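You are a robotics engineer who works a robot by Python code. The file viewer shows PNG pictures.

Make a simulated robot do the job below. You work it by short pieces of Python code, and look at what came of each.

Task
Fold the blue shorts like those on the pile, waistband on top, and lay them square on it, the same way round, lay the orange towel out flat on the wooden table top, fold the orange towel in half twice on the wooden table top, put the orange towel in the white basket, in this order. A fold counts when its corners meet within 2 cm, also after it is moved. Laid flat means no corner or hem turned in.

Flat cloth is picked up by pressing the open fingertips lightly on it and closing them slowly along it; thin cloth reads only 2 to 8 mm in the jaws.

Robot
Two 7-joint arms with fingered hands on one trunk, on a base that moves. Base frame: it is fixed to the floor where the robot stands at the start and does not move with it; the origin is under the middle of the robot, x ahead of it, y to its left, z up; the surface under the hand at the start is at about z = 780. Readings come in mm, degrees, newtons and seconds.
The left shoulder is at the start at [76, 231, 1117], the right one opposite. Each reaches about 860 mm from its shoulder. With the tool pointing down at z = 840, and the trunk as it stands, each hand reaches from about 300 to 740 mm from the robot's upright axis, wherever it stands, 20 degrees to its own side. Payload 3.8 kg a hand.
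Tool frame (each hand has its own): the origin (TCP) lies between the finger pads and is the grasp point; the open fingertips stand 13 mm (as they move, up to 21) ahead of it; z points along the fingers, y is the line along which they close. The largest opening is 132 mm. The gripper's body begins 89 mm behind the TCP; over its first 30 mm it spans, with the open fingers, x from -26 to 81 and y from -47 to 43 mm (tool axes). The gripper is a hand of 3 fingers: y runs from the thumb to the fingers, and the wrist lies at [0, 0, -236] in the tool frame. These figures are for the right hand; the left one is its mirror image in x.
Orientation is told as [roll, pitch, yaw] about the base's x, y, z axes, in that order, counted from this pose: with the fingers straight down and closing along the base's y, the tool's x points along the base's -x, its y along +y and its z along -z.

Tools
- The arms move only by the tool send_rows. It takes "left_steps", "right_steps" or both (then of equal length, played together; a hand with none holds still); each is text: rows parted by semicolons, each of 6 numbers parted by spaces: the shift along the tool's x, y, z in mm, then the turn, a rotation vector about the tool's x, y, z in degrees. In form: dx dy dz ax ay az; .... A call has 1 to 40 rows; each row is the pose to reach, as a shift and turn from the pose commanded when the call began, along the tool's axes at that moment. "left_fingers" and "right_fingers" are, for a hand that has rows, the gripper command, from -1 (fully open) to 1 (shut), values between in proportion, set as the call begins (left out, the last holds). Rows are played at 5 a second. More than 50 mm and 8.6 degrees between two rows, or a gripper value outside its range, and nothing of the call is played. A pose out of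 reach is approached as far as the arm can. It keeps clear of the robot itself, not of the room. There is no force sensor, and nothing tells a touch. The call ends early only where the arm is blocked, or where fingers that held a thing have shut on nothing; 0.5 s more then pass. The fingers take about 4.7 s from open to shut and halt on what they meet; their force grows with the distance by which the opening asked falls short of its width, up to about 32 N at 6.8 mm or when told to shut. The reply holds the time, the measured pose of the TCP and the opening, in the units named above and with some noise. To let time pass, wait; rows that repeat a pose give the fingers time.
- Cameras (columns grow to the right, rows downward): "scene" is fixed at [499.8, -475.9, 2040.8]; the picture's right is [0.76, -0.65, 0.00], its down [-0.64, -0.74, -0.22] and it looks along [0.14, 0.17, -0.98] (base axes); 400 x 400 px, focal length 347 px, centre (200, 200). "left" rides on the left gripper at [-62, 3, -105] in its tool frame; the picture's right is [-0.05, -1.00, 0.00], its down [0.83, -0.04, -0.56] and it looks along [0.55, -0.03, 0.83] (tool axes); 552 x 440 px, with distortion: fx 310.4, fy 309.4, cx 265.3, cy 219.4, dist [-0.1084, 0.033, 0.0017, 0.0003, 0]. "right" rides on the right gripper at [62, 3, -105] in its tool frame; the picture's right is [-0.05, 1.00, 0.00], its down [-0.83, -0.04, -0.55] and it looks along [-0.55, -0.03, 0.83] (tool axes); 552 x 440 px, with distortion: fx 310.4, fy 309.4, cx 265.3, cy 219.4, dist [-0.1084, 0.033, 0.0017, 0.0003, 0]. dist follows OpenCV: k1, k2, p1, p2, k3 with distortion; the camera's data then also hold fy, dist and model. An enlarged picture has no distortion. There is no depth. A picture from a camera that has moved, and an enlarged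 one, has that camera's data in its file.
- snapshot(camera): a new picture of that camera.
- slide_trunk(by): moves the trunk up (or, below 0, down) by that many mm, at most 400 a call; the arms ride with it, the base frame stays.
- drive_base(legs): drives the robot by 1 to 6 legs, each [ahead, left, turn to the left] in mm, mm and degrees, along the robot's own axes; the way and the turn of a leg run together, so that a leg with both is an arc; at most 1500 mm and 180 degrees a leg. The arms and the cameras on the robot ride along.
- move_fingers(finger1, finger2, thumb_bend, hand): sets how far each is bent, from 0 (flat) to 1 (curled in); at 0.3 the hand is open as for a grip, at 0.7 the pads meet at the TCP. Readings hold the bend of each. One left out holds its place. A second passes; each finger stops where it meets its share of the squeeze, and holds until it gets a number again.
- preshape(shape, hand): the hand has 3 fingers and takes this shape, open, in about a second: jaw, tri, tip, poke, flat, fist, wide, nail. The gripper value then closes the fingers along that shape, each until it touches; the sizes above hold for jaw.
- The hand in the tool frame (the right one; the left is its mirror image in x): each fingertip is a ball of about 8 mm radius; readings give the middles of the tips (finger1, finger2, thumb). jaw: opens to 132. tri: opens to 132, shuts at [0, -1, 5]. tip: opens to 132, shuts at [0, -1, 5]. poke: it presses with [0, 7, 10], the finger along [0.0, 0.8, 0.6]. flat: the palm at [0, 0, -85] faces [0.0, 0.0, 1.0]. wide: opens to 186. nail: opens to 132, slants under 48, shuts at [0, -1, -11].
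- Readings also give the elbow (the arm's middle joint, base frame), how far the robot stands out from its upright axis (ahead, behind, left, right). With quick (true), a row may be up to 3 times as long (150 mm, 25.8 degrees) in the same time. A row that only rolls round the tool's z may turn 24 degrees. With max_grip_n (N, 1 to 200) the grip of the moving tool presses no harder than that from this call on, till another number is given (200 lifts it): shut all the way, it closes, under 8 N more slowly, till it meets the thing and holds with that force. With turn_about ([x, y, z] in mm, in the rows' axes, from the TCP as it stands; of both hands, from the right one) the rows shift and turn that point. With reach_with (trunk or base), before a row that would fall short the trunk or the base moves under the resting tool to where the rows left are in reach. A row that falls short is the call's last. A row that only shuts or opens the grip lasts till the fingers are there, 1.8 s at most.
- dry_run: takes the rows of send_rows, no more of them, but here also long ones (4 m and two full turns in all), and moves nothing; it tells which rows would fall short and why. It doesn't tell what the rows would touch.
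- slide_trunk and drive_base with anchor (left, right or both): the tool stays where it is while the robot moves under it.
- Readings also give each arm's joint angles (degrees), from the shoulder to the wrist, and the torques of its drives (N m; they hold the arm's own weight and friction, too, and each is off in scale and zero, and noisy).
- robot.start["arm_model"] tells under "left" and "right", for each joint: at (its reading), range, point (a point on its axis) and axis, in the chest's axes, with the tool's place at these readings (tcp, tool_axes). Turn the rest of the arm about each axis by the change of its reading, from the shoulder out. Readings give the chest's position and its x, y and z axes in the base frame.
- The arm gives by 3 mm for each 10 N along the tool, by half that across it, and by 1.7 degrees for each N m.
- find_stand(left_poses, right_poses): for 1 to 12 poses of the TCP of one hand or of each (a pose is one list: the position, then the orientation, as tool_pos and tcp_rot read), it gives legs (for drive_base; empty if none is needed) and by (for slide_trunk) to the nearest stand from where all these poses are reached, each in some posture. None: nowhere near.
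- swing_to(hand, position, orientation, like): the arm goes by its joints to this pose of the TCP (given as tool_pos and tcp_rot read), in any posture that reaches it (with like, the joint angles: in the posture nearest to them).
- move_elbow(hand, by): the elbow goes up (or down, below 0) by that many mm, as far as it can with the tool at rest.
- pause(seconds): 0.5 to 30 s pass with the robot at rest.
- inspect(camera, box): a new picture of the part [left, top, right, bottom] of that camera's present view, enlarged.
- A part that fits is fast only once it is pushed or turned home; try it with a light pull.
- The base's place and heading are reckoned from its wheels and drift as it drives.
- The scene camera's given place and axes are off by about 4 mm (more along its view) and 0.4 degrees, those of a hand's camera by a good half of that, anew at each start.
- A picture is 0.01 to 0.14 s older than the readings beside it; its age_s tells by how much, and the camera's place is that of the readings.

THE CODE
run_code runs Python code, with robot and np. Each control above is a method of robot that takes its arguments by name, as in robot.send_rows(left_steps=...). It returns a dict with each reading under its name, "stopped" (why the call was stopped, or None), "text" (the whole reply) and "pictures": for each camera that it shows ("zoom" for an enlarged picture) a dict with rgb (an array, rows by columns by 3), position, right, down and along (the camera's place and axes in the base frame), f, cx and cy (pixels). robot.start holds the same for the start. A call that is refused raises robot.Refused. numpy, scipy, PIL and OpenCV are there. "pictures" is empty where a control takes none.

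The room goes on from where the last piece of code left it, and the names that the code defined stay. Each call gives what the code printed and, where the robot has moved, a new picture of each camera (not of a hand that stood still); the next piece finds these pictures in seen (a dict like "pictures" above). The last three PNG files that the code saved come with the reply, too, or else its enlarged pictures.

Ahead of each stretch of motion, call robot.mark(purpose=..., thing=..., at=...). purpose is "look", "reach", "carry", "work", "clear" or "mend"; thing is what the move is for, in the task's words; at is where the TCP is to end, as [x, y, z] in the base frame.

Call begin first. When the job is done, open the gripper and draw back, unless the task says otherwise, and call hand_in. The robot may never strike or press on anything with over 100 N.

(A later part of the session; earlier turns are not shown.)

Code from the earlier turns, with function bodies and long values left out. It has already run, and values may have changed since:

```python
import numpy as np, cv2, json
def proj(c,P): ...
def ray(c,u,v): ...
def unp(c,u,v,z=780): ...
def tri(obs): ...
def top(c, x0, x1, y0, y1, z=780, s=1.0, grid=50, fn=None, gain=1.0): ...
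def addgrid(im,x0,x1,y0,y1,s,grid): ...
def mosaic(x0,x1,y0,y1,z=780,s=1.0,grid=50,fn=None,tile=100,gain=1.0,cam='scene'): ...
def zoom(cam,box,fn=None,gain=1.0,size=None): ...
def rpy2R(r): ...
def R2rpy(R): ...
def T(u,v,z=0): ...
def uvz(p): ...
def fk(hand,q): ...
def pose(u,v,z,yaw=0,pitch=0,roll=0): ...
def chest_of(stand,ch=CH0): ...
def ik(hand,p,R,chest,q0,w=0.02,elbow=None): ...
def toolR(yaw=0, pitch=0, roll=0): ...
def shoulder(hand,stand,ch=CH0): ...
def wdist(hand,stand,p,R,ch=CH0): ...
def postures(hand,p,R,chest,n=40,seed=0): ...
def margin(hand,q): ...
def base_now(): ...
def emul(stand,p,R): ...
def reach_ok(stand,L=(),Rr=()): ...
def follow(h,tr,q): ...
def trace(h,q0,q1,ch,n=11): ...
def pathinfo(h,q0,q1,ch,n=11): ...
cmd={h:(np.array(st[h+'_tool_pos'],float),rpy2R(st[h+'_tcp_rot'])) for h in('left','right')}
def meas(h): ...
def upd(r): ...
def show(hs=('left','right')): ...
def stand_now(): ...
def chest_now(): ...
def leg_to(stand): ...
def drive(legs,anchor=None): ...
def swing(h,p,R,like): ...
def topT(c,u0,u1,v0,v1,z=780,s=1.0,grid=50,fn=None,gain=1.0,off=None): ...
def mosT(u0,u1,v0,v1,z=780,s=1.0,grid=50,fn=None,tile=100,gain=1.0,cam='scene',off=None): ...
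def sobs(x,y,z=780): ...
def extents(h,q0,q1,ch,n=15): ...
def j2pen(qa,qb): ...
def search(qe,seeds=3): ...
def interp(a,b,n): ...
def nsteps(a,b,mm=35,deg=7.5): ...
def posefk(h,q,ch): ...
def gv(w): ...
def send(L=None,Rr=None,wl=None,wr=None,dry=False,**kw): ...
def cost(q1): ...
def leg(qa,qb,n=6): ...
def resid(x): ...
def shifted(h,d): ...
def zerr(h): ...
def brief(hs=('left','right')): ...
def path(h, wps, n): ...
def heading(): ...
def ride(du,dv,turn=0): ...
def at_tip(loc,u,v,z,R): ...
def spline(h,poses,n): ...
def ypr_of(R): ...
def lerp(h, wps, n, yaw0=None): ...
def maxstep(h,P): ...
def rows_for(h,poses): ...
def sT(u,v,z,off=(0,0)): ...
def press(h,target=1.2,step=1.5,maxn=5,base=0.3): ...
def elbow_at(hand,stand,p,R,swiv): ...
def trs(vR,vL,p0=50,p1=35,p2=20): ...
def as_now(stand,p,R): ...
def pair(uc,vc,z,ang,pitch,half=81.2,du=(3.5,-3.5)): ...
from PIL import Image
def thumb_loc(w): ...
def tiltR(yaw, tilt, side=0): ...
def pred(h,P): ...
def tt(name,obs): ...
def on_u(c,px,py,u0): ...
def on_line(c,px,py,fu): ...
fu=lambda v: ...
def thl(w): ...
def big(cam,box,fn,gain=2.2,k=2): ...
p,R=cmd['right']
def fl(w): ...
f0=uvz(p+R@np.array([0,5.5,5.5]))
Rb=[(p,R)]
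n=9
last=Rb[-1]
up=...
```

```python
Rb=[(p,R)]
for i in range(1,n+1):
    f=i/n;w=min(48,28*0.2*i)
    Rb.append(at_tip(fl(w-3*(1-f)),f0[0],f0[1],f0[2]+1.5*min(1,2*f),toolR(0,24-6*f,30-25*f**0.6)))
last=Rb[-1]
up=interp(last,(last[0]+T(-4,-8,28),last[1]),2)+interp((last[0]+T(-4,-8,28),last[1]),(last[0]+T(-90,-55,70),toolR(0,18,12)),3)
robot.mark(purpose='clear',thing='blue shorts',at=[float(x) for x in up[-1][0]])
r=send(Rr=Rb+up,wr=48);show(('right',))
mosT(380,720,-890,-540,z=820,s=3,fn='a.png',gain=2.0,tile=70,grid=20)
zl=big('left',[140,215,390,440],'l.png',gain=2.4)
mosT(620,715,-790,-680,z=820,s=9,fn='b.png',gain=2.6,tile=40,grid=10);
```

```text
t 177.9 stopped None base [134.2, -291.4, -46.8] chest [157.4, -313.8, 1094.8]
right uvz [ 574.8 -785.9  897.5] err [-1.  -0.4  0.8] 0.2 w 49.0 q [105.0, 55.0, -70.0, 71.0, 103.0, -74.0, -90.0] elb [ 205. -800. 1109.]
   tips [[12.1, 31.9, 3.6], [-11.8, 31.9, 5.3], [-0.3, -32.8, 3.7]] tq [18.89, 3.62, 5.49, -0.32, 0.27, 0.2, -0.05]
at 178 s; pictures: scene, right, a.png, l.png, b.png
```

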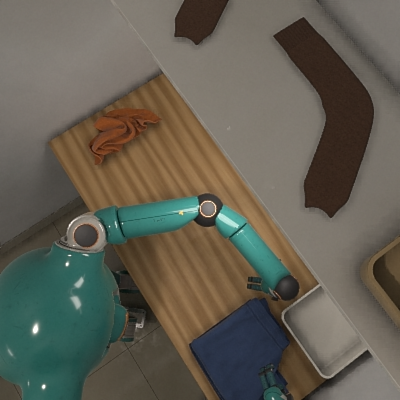

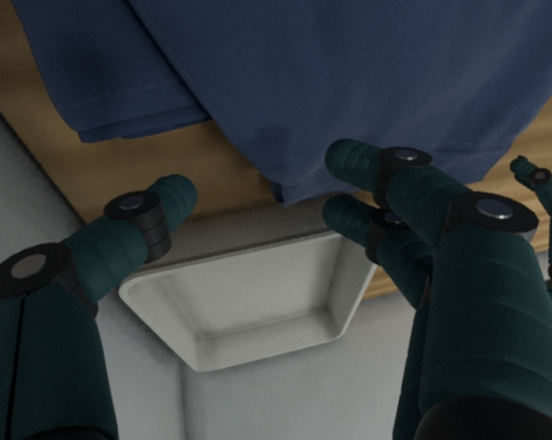

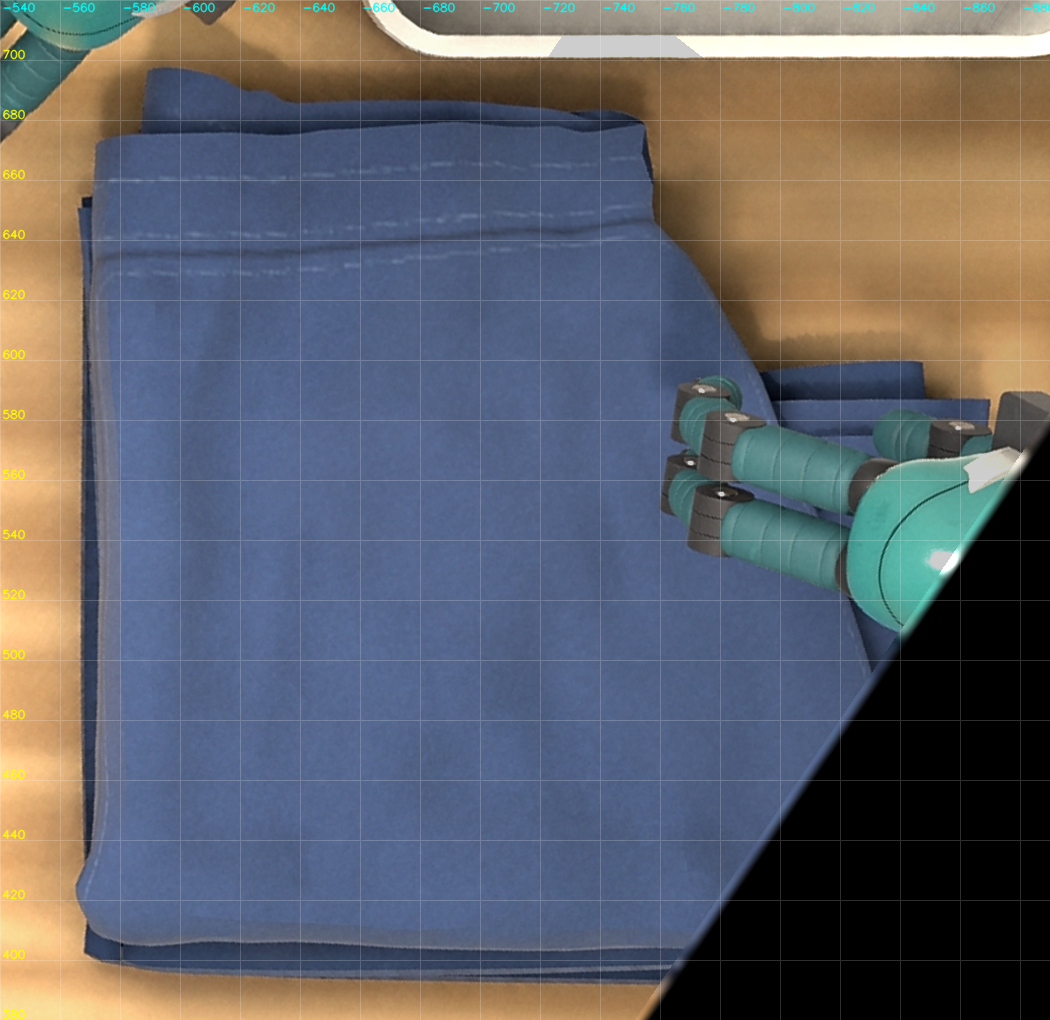

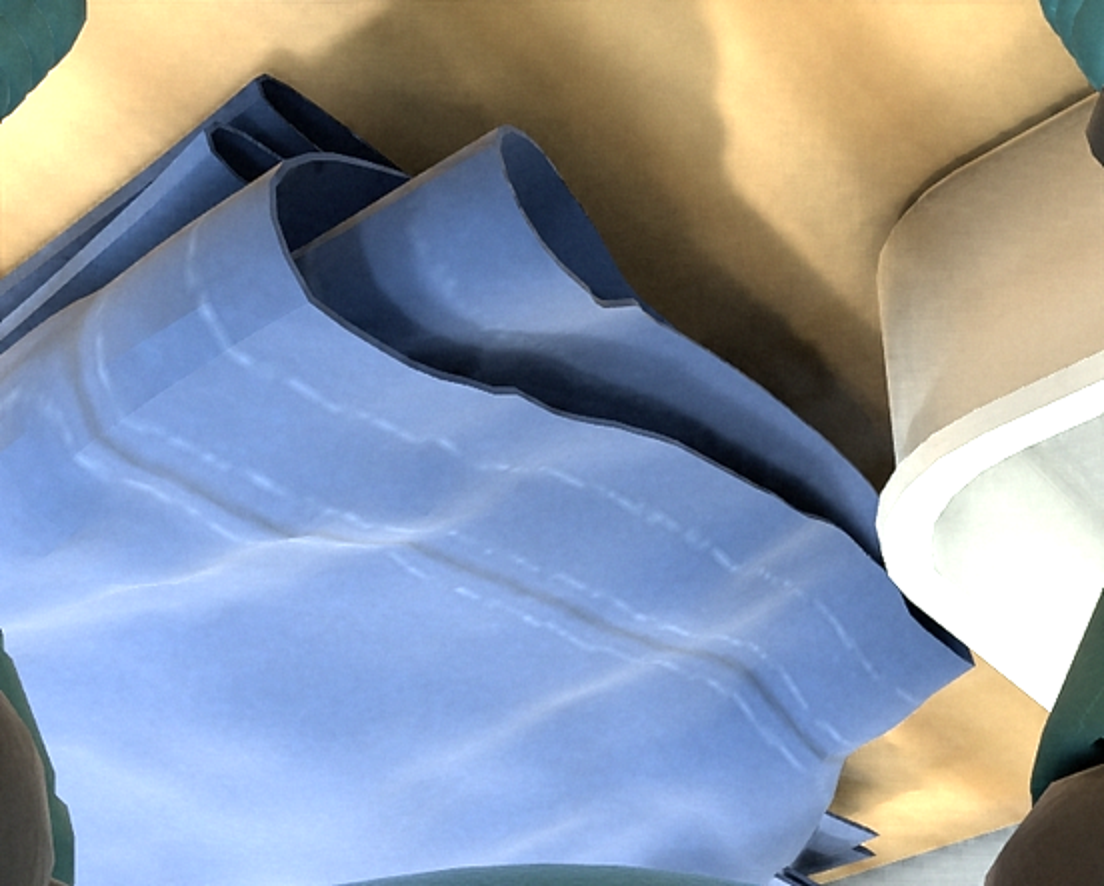

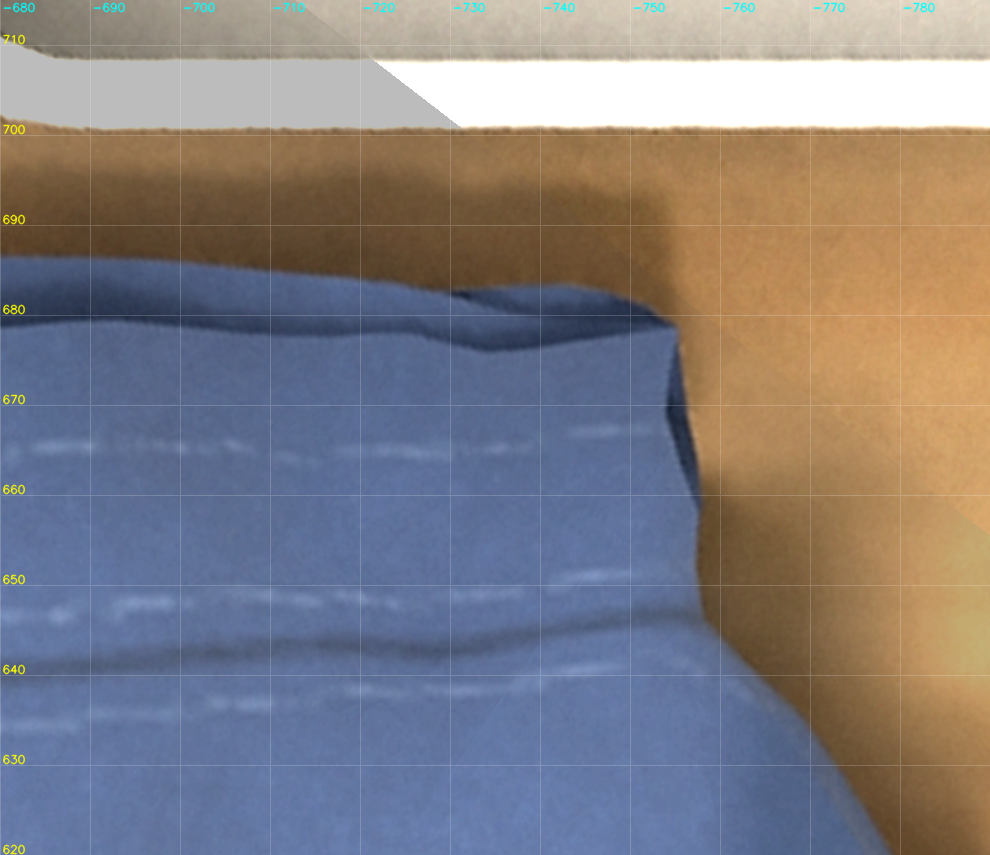

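```python
zr=big('right',[240,150,330,225],'r.png',gain=2.8)
zr2=big('right',[50,80,170,170],'r2.png',gain=2.8)
zl2=big('left',[320,380,390,436],'l2.png',gain=2.8)
```

```text
at 178 s; pictures: r.png, r2.png, l2.png
```

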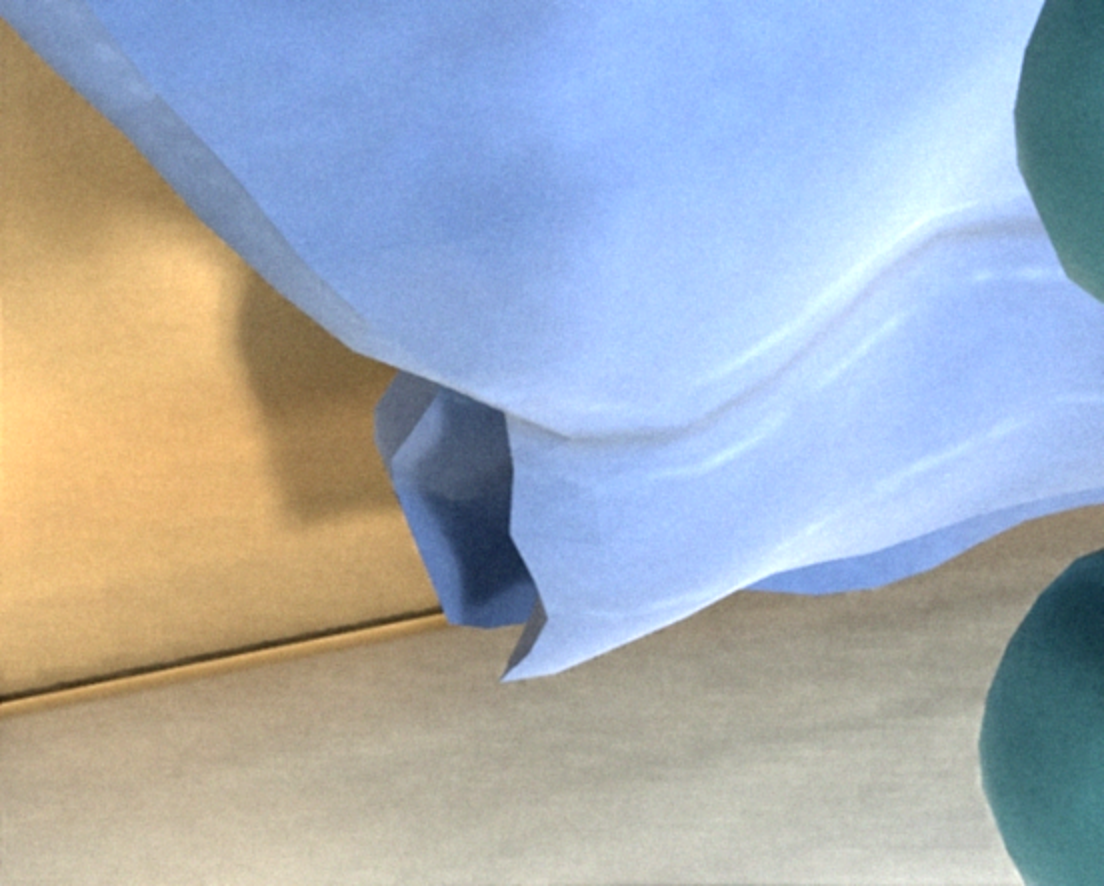

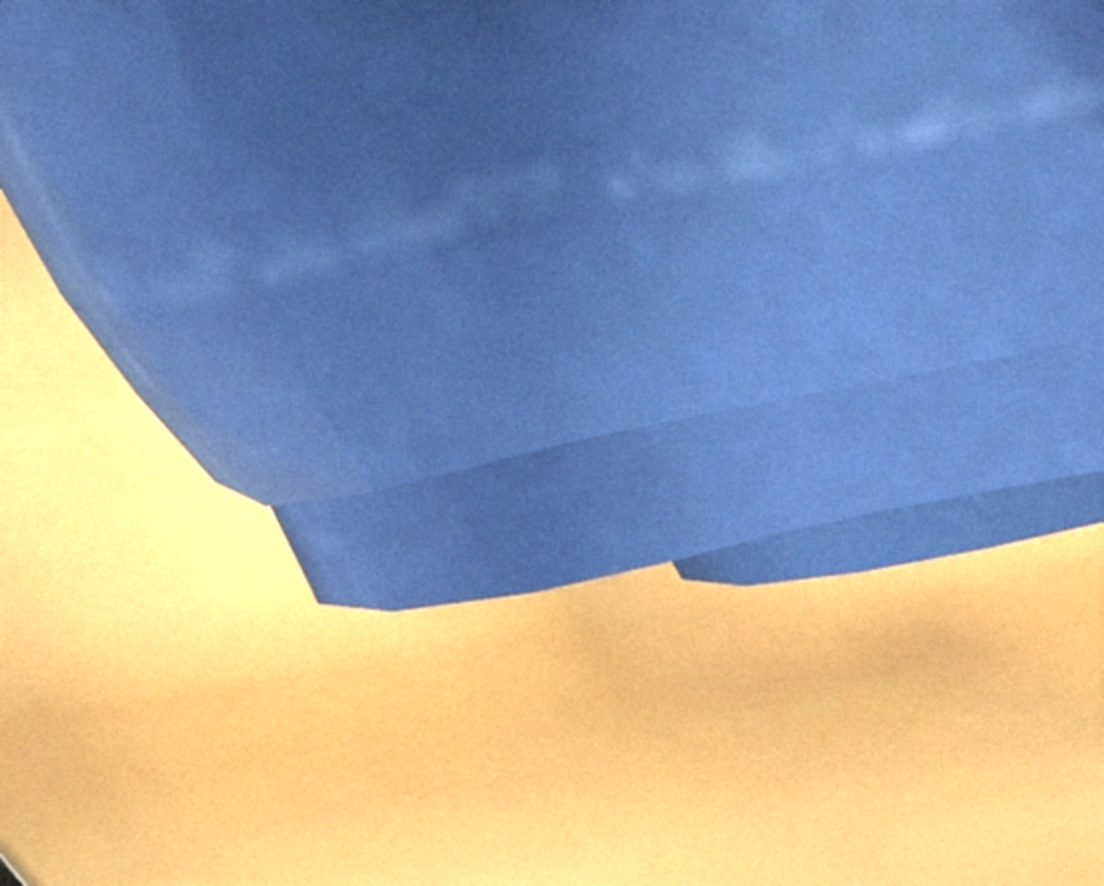

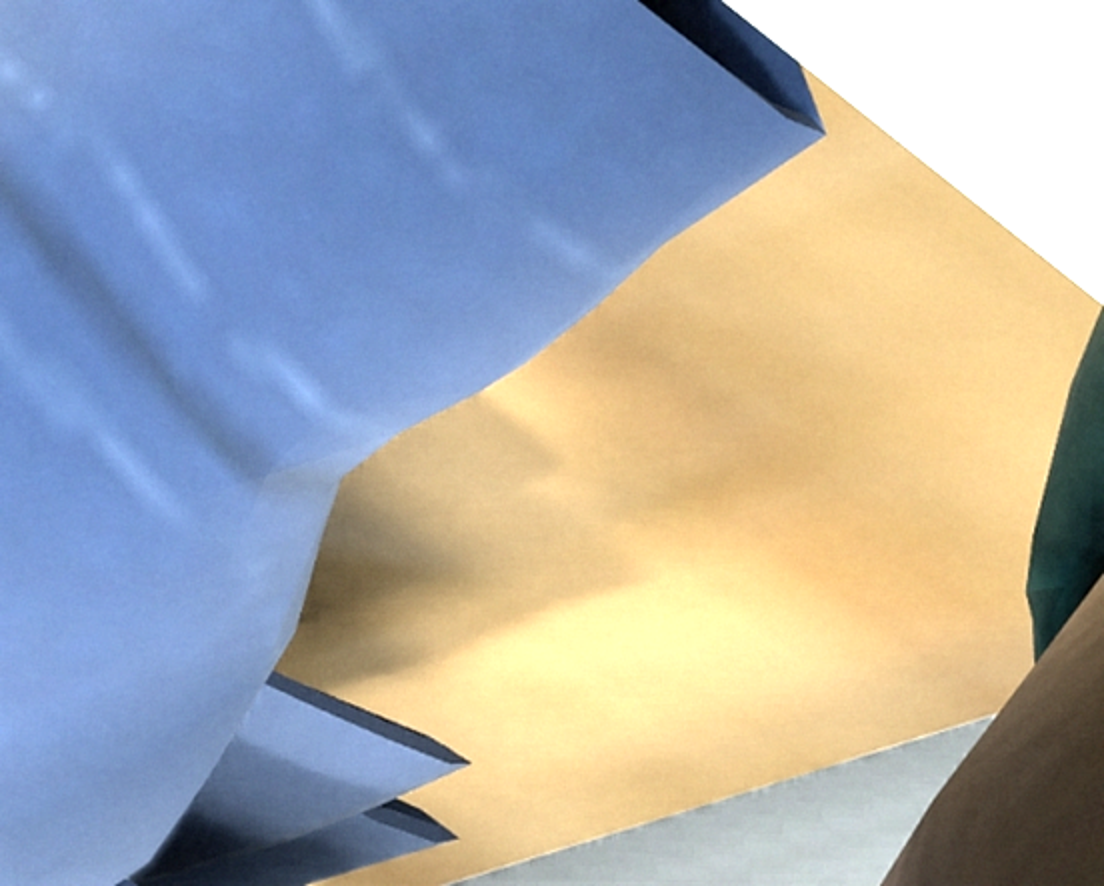

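```python
a=tt('top tip RL',[(zr,502/2,682/2),(zl2,825/2,133/2)])
for off in [(3,2),(5,2)]:
    a=tt('top tip',[(zr,502/2,682/2),sT(679,-755,820,off)])
    b=tt('low tip',[(zr,448/2,622/2),sT(680,-754,820,off)])
    print(np.linalg.norm(a-b))
for z in (795,800,805,810,815): print(z,uvz(unp(zr,448/2,622/2,z)).round(1))
for p in [(270,505),(215,482),(320,602),(685,578)]:
    print(p,[uvz(unp(zr2,p[0]/2,p[1]/2,z)).round().tolist() for z in (785,795,805,815)])
```

```text
top tip RL [ 684.6 -758.1  810.5] [0.8 0.8]
top tip [ 683.7 -757.2  811.1] [1.7 1.7]
low tip [ 685.7 -758.8  802.5] [2. 2.]
9.049241140057598
top tip [ 685.6 -757.1  809.7] [1.3 1.3]
low tip [ 687.7 -758.9  801. ] [1.6 1.6]
9.120717209631263
795 [ 695.9 -758.8  795. ]
800 [ 690.1 -759.9  800. ]
805 [ 684.3 -761.   805. ]
810 [ 678.5 -762.1  810. ]
815 [ 672.7 -763.2  815. ]
(270, 505) [[595.0, -890.0, 785.0], [590.0, -885.0, 795.0], [584.0, -881.0, 805.0], [578.0, -876.0, 815.0]]
(215, 482) [[593.0, -893.0, 785.0], [587.0, -888.0, 795.0], [581.0, -883.0, 805.0], [576.0, -878.0, 815.0]]
(320, 602) [[604.0, -891.0, 785.0], [598.0, -886.0, 795.0], [592.0, -882.0, 805.0], [586.0, -877.0, 815.0]]
(685, 578) [[608.0, -864.0, 785.0], [601.0, -861.0, 795.0], [595.0, -857.0, 805.0], [588.0, -854.0, 815.0]]
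at 178 s; pictures: none, as the robot has not moved
```

```python
mosT(430,810,100,360,z=800,s=3.2,fn='a.png',gain=1.5,tile=45,grid=0)
mosT(430,810,100,360,z=800,s=3.2,fn='b.png',gain=1.5,tile=45,grid=50)
im=Image.open('a.png');print(im.size)
```

```text
(832, 1216)
at 178 s; pictures: a.png, b.png
```

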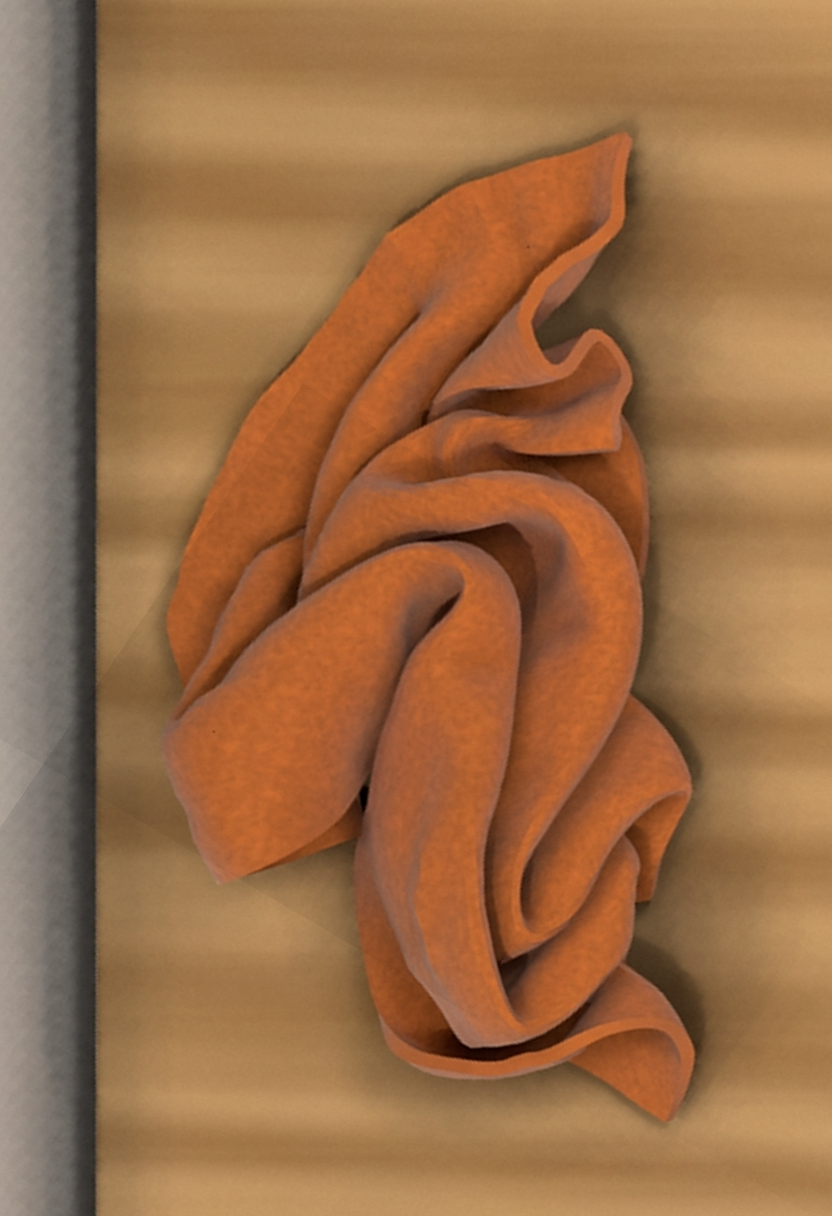

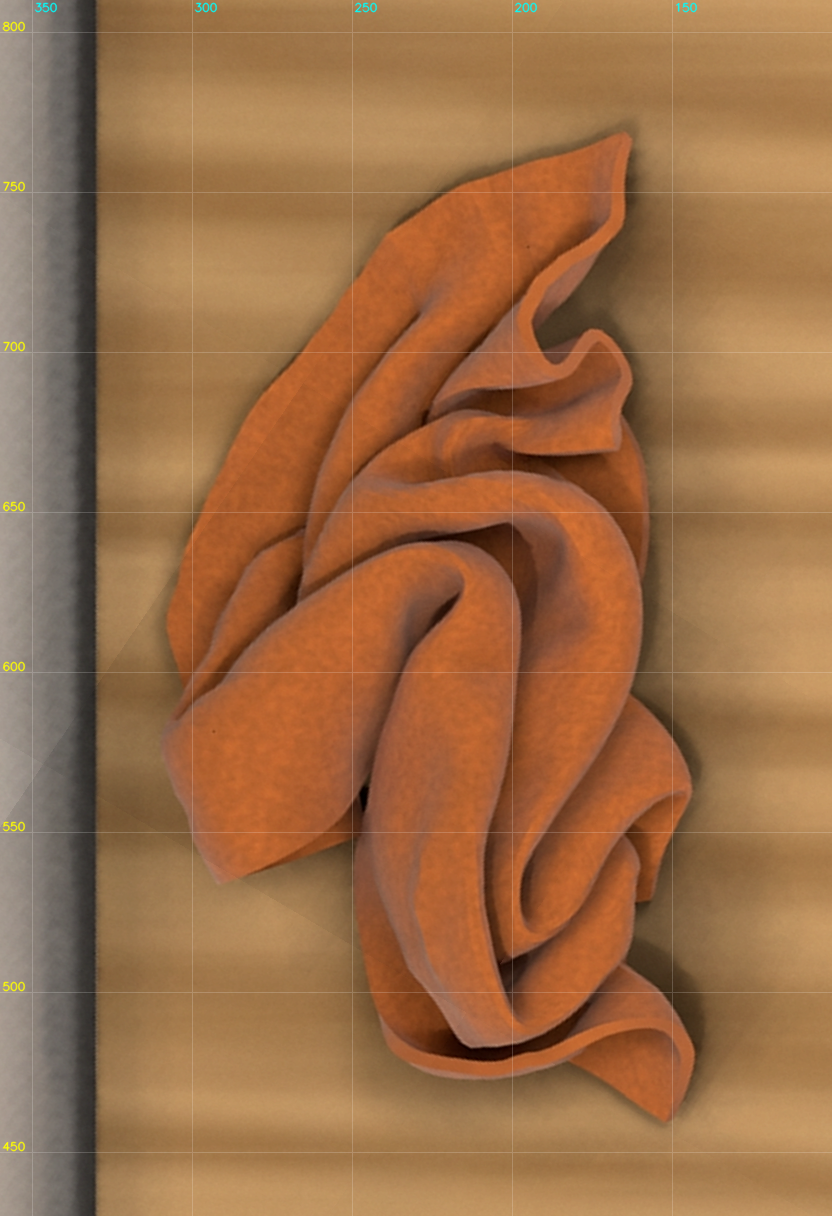

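```python
Lb=lerp('left',[(725,-555,890,54,0,0),(690,-560,960,66,0,0)],[3,3])
robot.mark(purpose='clear',thing='blue shorts',at=[float(x) for x in Lb[-1][0]])
r=send(L=Lb);show(('left',))
c=seen['left'] if False else robot.snapshot(camera='left')['pictures']['left']
uv=proj(c,T(582,-870,808));print(uv)
zl=big('left',[uv[0]-40,min(uv[1]-32,376),uv[0]+40,min(uv[1]+32,440)],'l.png',gain=2.6)
```

```text
t 179.6 stopped None base [134.2, -291.4, -46.8] chest [157.3, -313.9, 1094.1]
left uvz [ 689.  -560.2  959.7] err [-1.  -0.2 -0.3] 0.3 w 108.8 q [118.0, 50.0, -76.0, 76.0, 100.0, -95.0, -111.0] elb [ 675. -261. 1165.]
   tips [[-12.1, 62.3, 6.4], [12.8, 62.9, 4.6], [0.2, -64.2, 3.8]] tq [17.1, 3.4, 6.28, 0.14, 0.06, -0.12, -0.03]
[273.72483463 347.12189777]
at 180 s; pictures: scene, left, l.png
```

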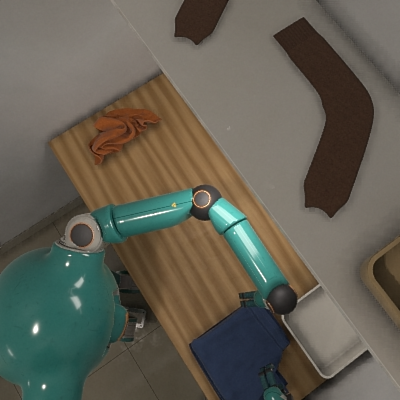

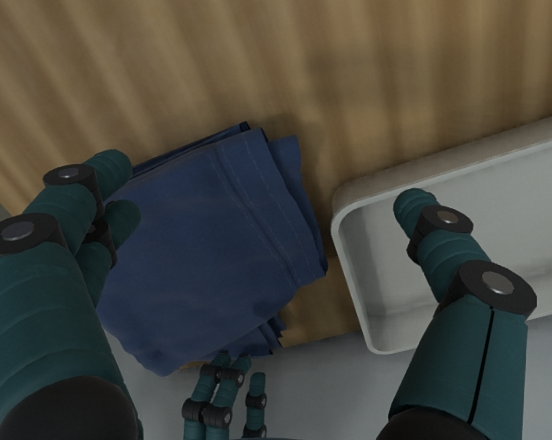

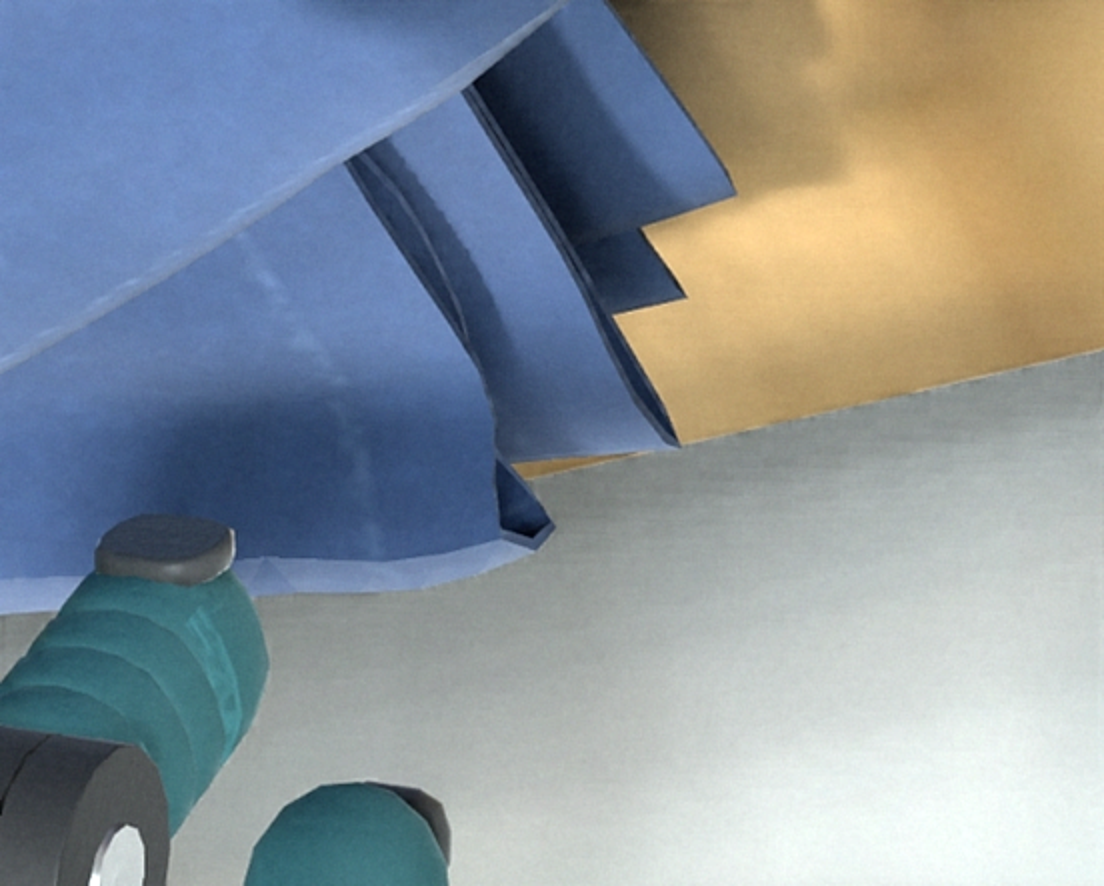

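```python
a=tt('inner hem',[(zl,552/2,527/2),(zr2,270/2,505/2)])
a2=tt('inner hem b',[(zl,540/2,545/2),(zr2,270/2,505/2)])
b=tt('next',[(zl,678/2,445/2),(zr2,320/2,602/2)])
tt('next S',[(zl,678/2,445/2),sT(587,-869,820,(6,2))])
tt('third S',[(zl,685/2,297/2),sT(584,-868,815,(6,2))])
tt('4th',[(zl,735/2,190/2),(zr2,685/2,578/2)])
tt('4th S',[(zl,735/2,190/2),sT(599,-847,820,(6,2))])
print(np.linalg.norm(a-b),np.linalg.norm(a2-b))
mosT(530,630,-900,-780,z=810,s=8,fn='a.png',gain=2.6,tile=40,grid=10);
```

```text
inner hem [ 578.6 -876.5  813.9] [0.1 0.1]
inner hem b [ 577.4 -875.5  816.1] [0.1 0.1]
next [ 591.7 -881.4  804.6] [0.3 0.3]
next S [ 594.  -870.7  811.3] [0.8 0.8]
third S [ 592.6 -876.6  789.1] [2.1 2.1]
4th [ 605.3 -862.8  788.6] [0. 0.]
4th S [ 606.8 -854.5  794.5] [0.9 0.9]
16.778803402759074 19.226508029485828
at 180 s; pictures: a.png
```

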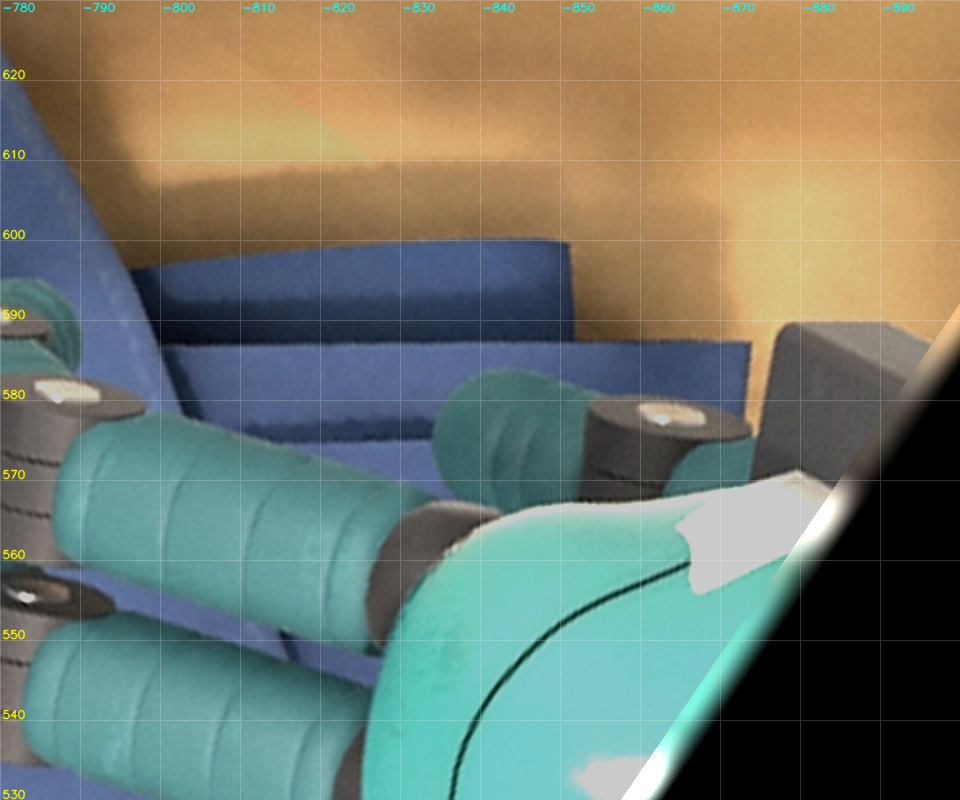

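```python
import os,glob
print([(f,os.path.getsize(f)//1000) for f in sorted(glob.glob('*.png'),key=os.path.getmtime)])
c0=robot.start['pictures']['scene']
im=topT(c0,330,950,-930,150,780,1.0,50,gain=1.6)
Image.fromarray(im).save('a.png')
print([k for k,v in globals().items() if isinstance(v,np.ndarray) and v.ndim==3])
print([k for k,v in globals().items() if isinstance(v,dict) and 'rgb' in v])
```

```text
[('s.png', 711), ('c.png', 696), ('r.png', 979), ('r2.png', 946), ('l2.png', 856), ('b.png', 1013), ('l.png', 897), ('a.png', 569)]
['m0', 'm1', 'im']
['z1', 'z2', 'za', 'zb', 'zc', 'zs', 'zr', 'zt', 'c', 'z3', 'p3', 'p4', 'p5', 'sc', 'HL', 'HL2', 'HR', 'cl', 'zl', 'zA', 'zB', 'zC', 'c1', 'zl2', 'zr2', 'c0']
at 180 s; pictures: a.png
```

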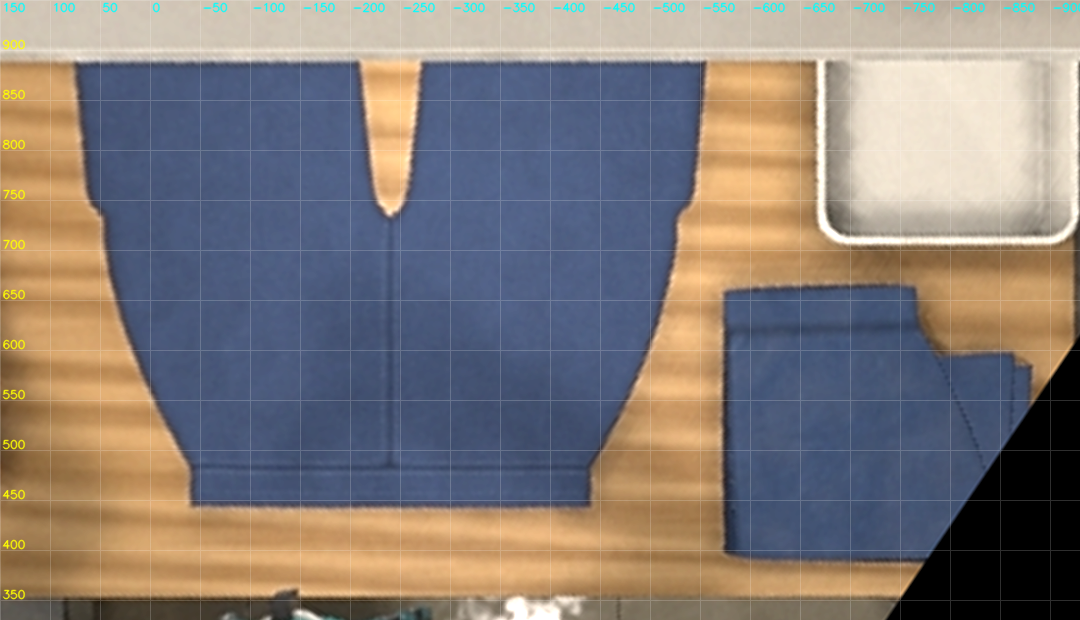

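```python
Rb=lerp('right',[(556,-838,850,0,13,3),(553,-850,826,0,11,0),(553,-850,820,0,11,0)],[4,2,1])
pred('right',Rb)
robot.mark(purpose='reach',thing='blue shorts',at=[float(x) for x in Rb[-1][0]])
r=send(Rr=Rb,wr=14);show(('right',))
zl=big('left',[225,305,325,385],'l.png',gain=2.6)
```

```text
right [ 569. -802.  885.] [105.  55. -71.  70. 101. -74. -92.] 0.0 elb [ 205. -800. 1106.]
right [ 563. -817.  874.] [105.  54. -73.  69.  99. -74. -93.] 0.0 elb [ 205. -800. 1104.]
right [ 559. -829.  862.] [104.  54. -74.  68.  98. -74. -94.] 0.0 elb [ 206. -799. 1102.]
right [ 556. -838.  850.] [104.  53. -75.  67.  96. -74. -95.] 0.0 elb [ 209. -798. 1099.]
right [ 554. -846.  837.] [104.  53. -76.  65.  94. -73. -95.] 0.0 elb [ 213. -796. 1095.]
right [ 553. -850.  826.] [103.  52. -77.  64.  93. -73. -95.] 0.0 elb [ 216. -795. 1091.]
right [ 553. -850.  820.] [103.  52. -77.  64.  93. -72. -95.] 0.0 elb [ 216. -795. 1088.]
right [ 553. -850.  820.] [103.  52. -77.  64.  93. -72. -95.] 0.0 elb [ 216. -795. 1088.]
t 181.4 stopped None base [134.2, -291.4, -46.8] chest [157.2, -313.6, 1094.2]
right uvz [ 552.2 -850.5  820.9] err [-0.8 -0.5  0.9] 0.2 w 13.1 q [102.0, 52.0, -75.0, 64.0, 92.0, -73.0, -95.0] elb [ 215. -795. 1084.]
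   tips [[12.1, 14.0, 5.5], [-12.0, 14.9, 4.5], [-0.7, -16.2, 4.0]] tq [17.94, 4.76, 4.37, -0.16, -0.01, 0.21, 0.02]
at 181 s; pictures: scene, right, l.png
```

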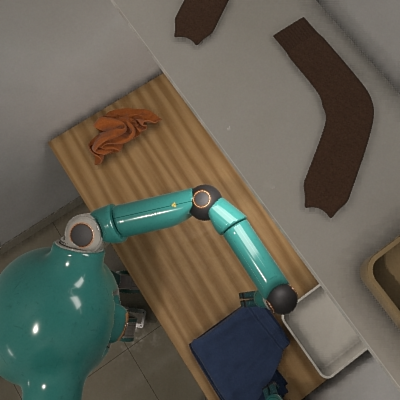

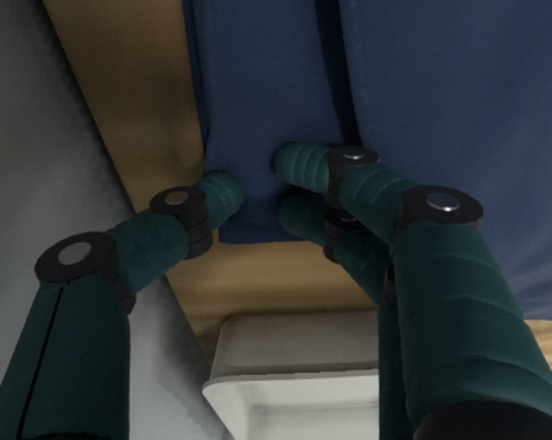

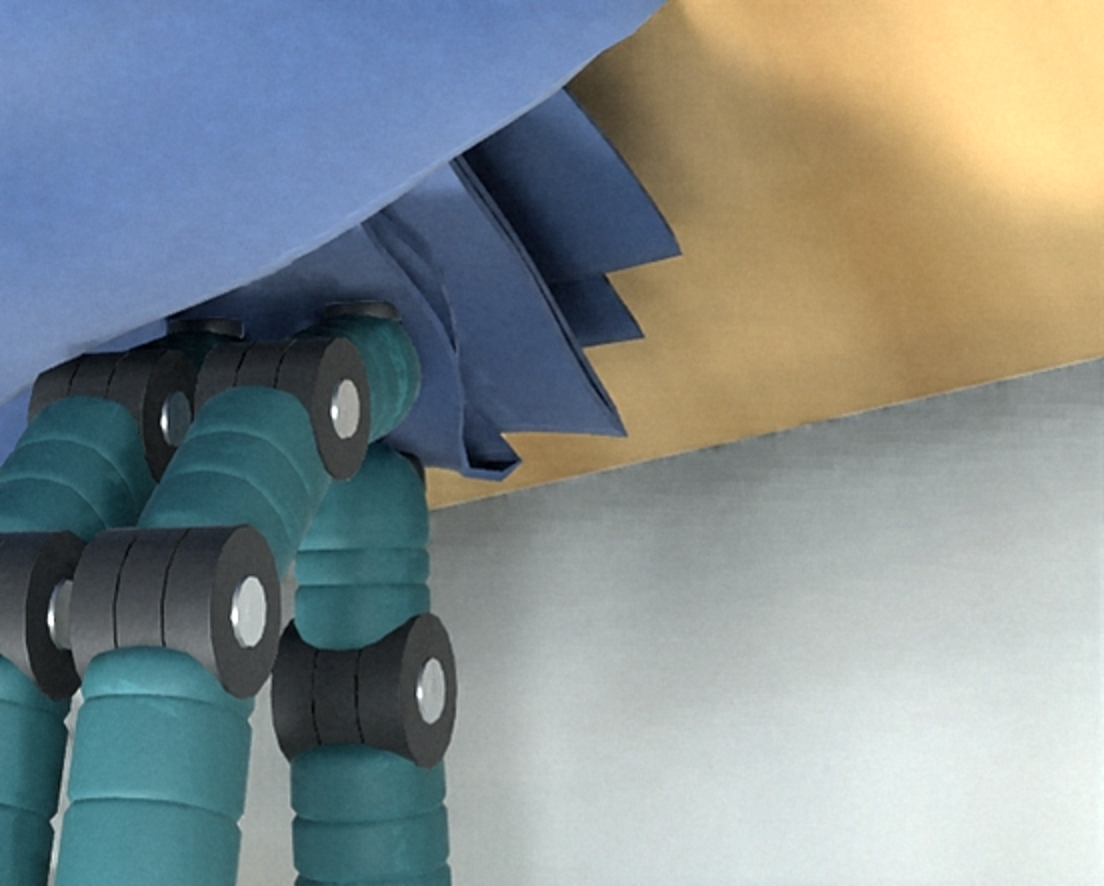

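```python
robot.mark(purpose='work',thing='blue shorts',at=[float(x) for x in shifted('right',(9,0,0))[0]])
r=send(Rr=interp(cmd['right'],shifted('right',(9,0,-0.5)),2));show(('right',))
zl=big('left',[225,305,325,385],'l.png',gain=2.6)
```

```text
t 182.2 stopped None base [134.2, -291.4, -46.8] chest [157.1, -313.5, 1094.7]
right uvz [ 560.5 -850.8  820.2] err [-1.5 -0.8  0.7] 0.1 w 13.8 q [103.0, 50.0, -77.0, 61.0, 93.0, -72.0, -96.0] elb [ 225. -790. 1087.]
   tips [[12.6, 14.8, 4.8], [-12.0, 14.9, 4.5], [-0.7, -16.2, 4.0]] tq [19.64, 3.9, 4.88, -0.41, 0.11, 0.52, -0.02]
at 182 s; pictures: scene, right, l.png
```

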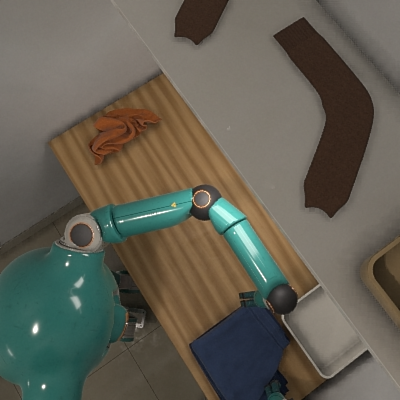

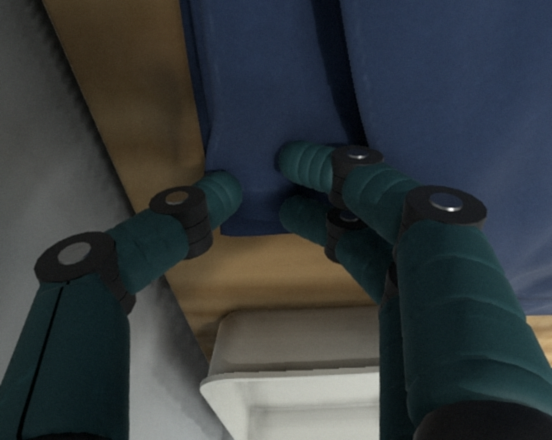

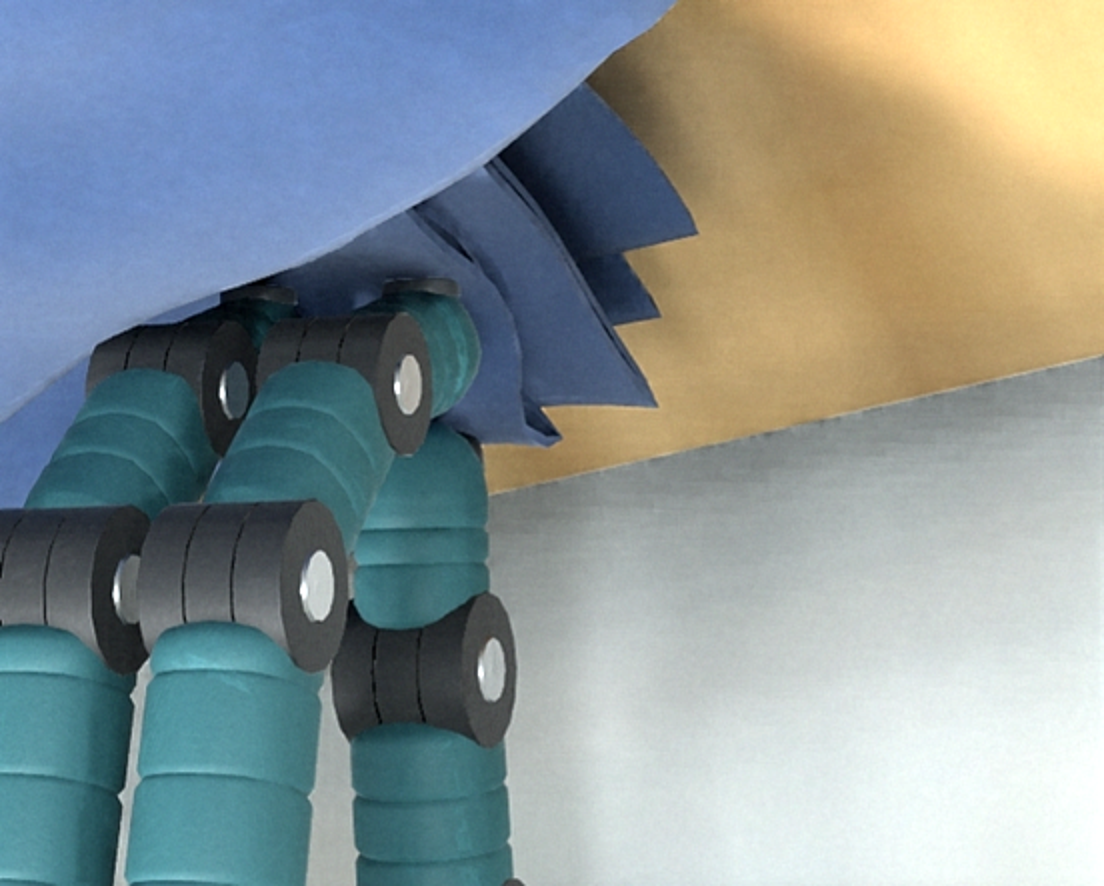

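```python
robot.mark(purpose='work',thing='blue shorts',at=[float(x) for x in shifted('right',(13,0,1.5))[0]])
r=send(Rr=spline('right',[shifted('right',(4,0,1.3)),shifted('right',(13,-1,1.5))],[1,2]));show(('right',))
zl=big('left',[225,305,325,385],'l.png',gain=2.6)
mosT(380,720,-890,-540,z=820,s=3,fn='a.png',gain=2.0,tile=70,grid=20);
```

```text
t 183.2 stopped None base [134.2, -291.4, -46.8] chest [157.3, -313.6, 1094.6]
right uvz [ 573.9 -851.2  821.6] err [-1.1 -0.2  0.6] 0.2 w 14.2 q [104.0, 47.0, -77.0, 57.0, 93.0, -73.0, -98.0] elb [ 240. -782. 1085.]
   tips [[11.9, 16.0, 5.4], [-12.0, 14.9, 4.5], [-0.7, -16.2, 4.0]] tq [21.38, 4.12, 4.79, -0.49, 0.06, 0.34, 0.01]
at 183 s; pictures: scene, right, l.png, a.png
```

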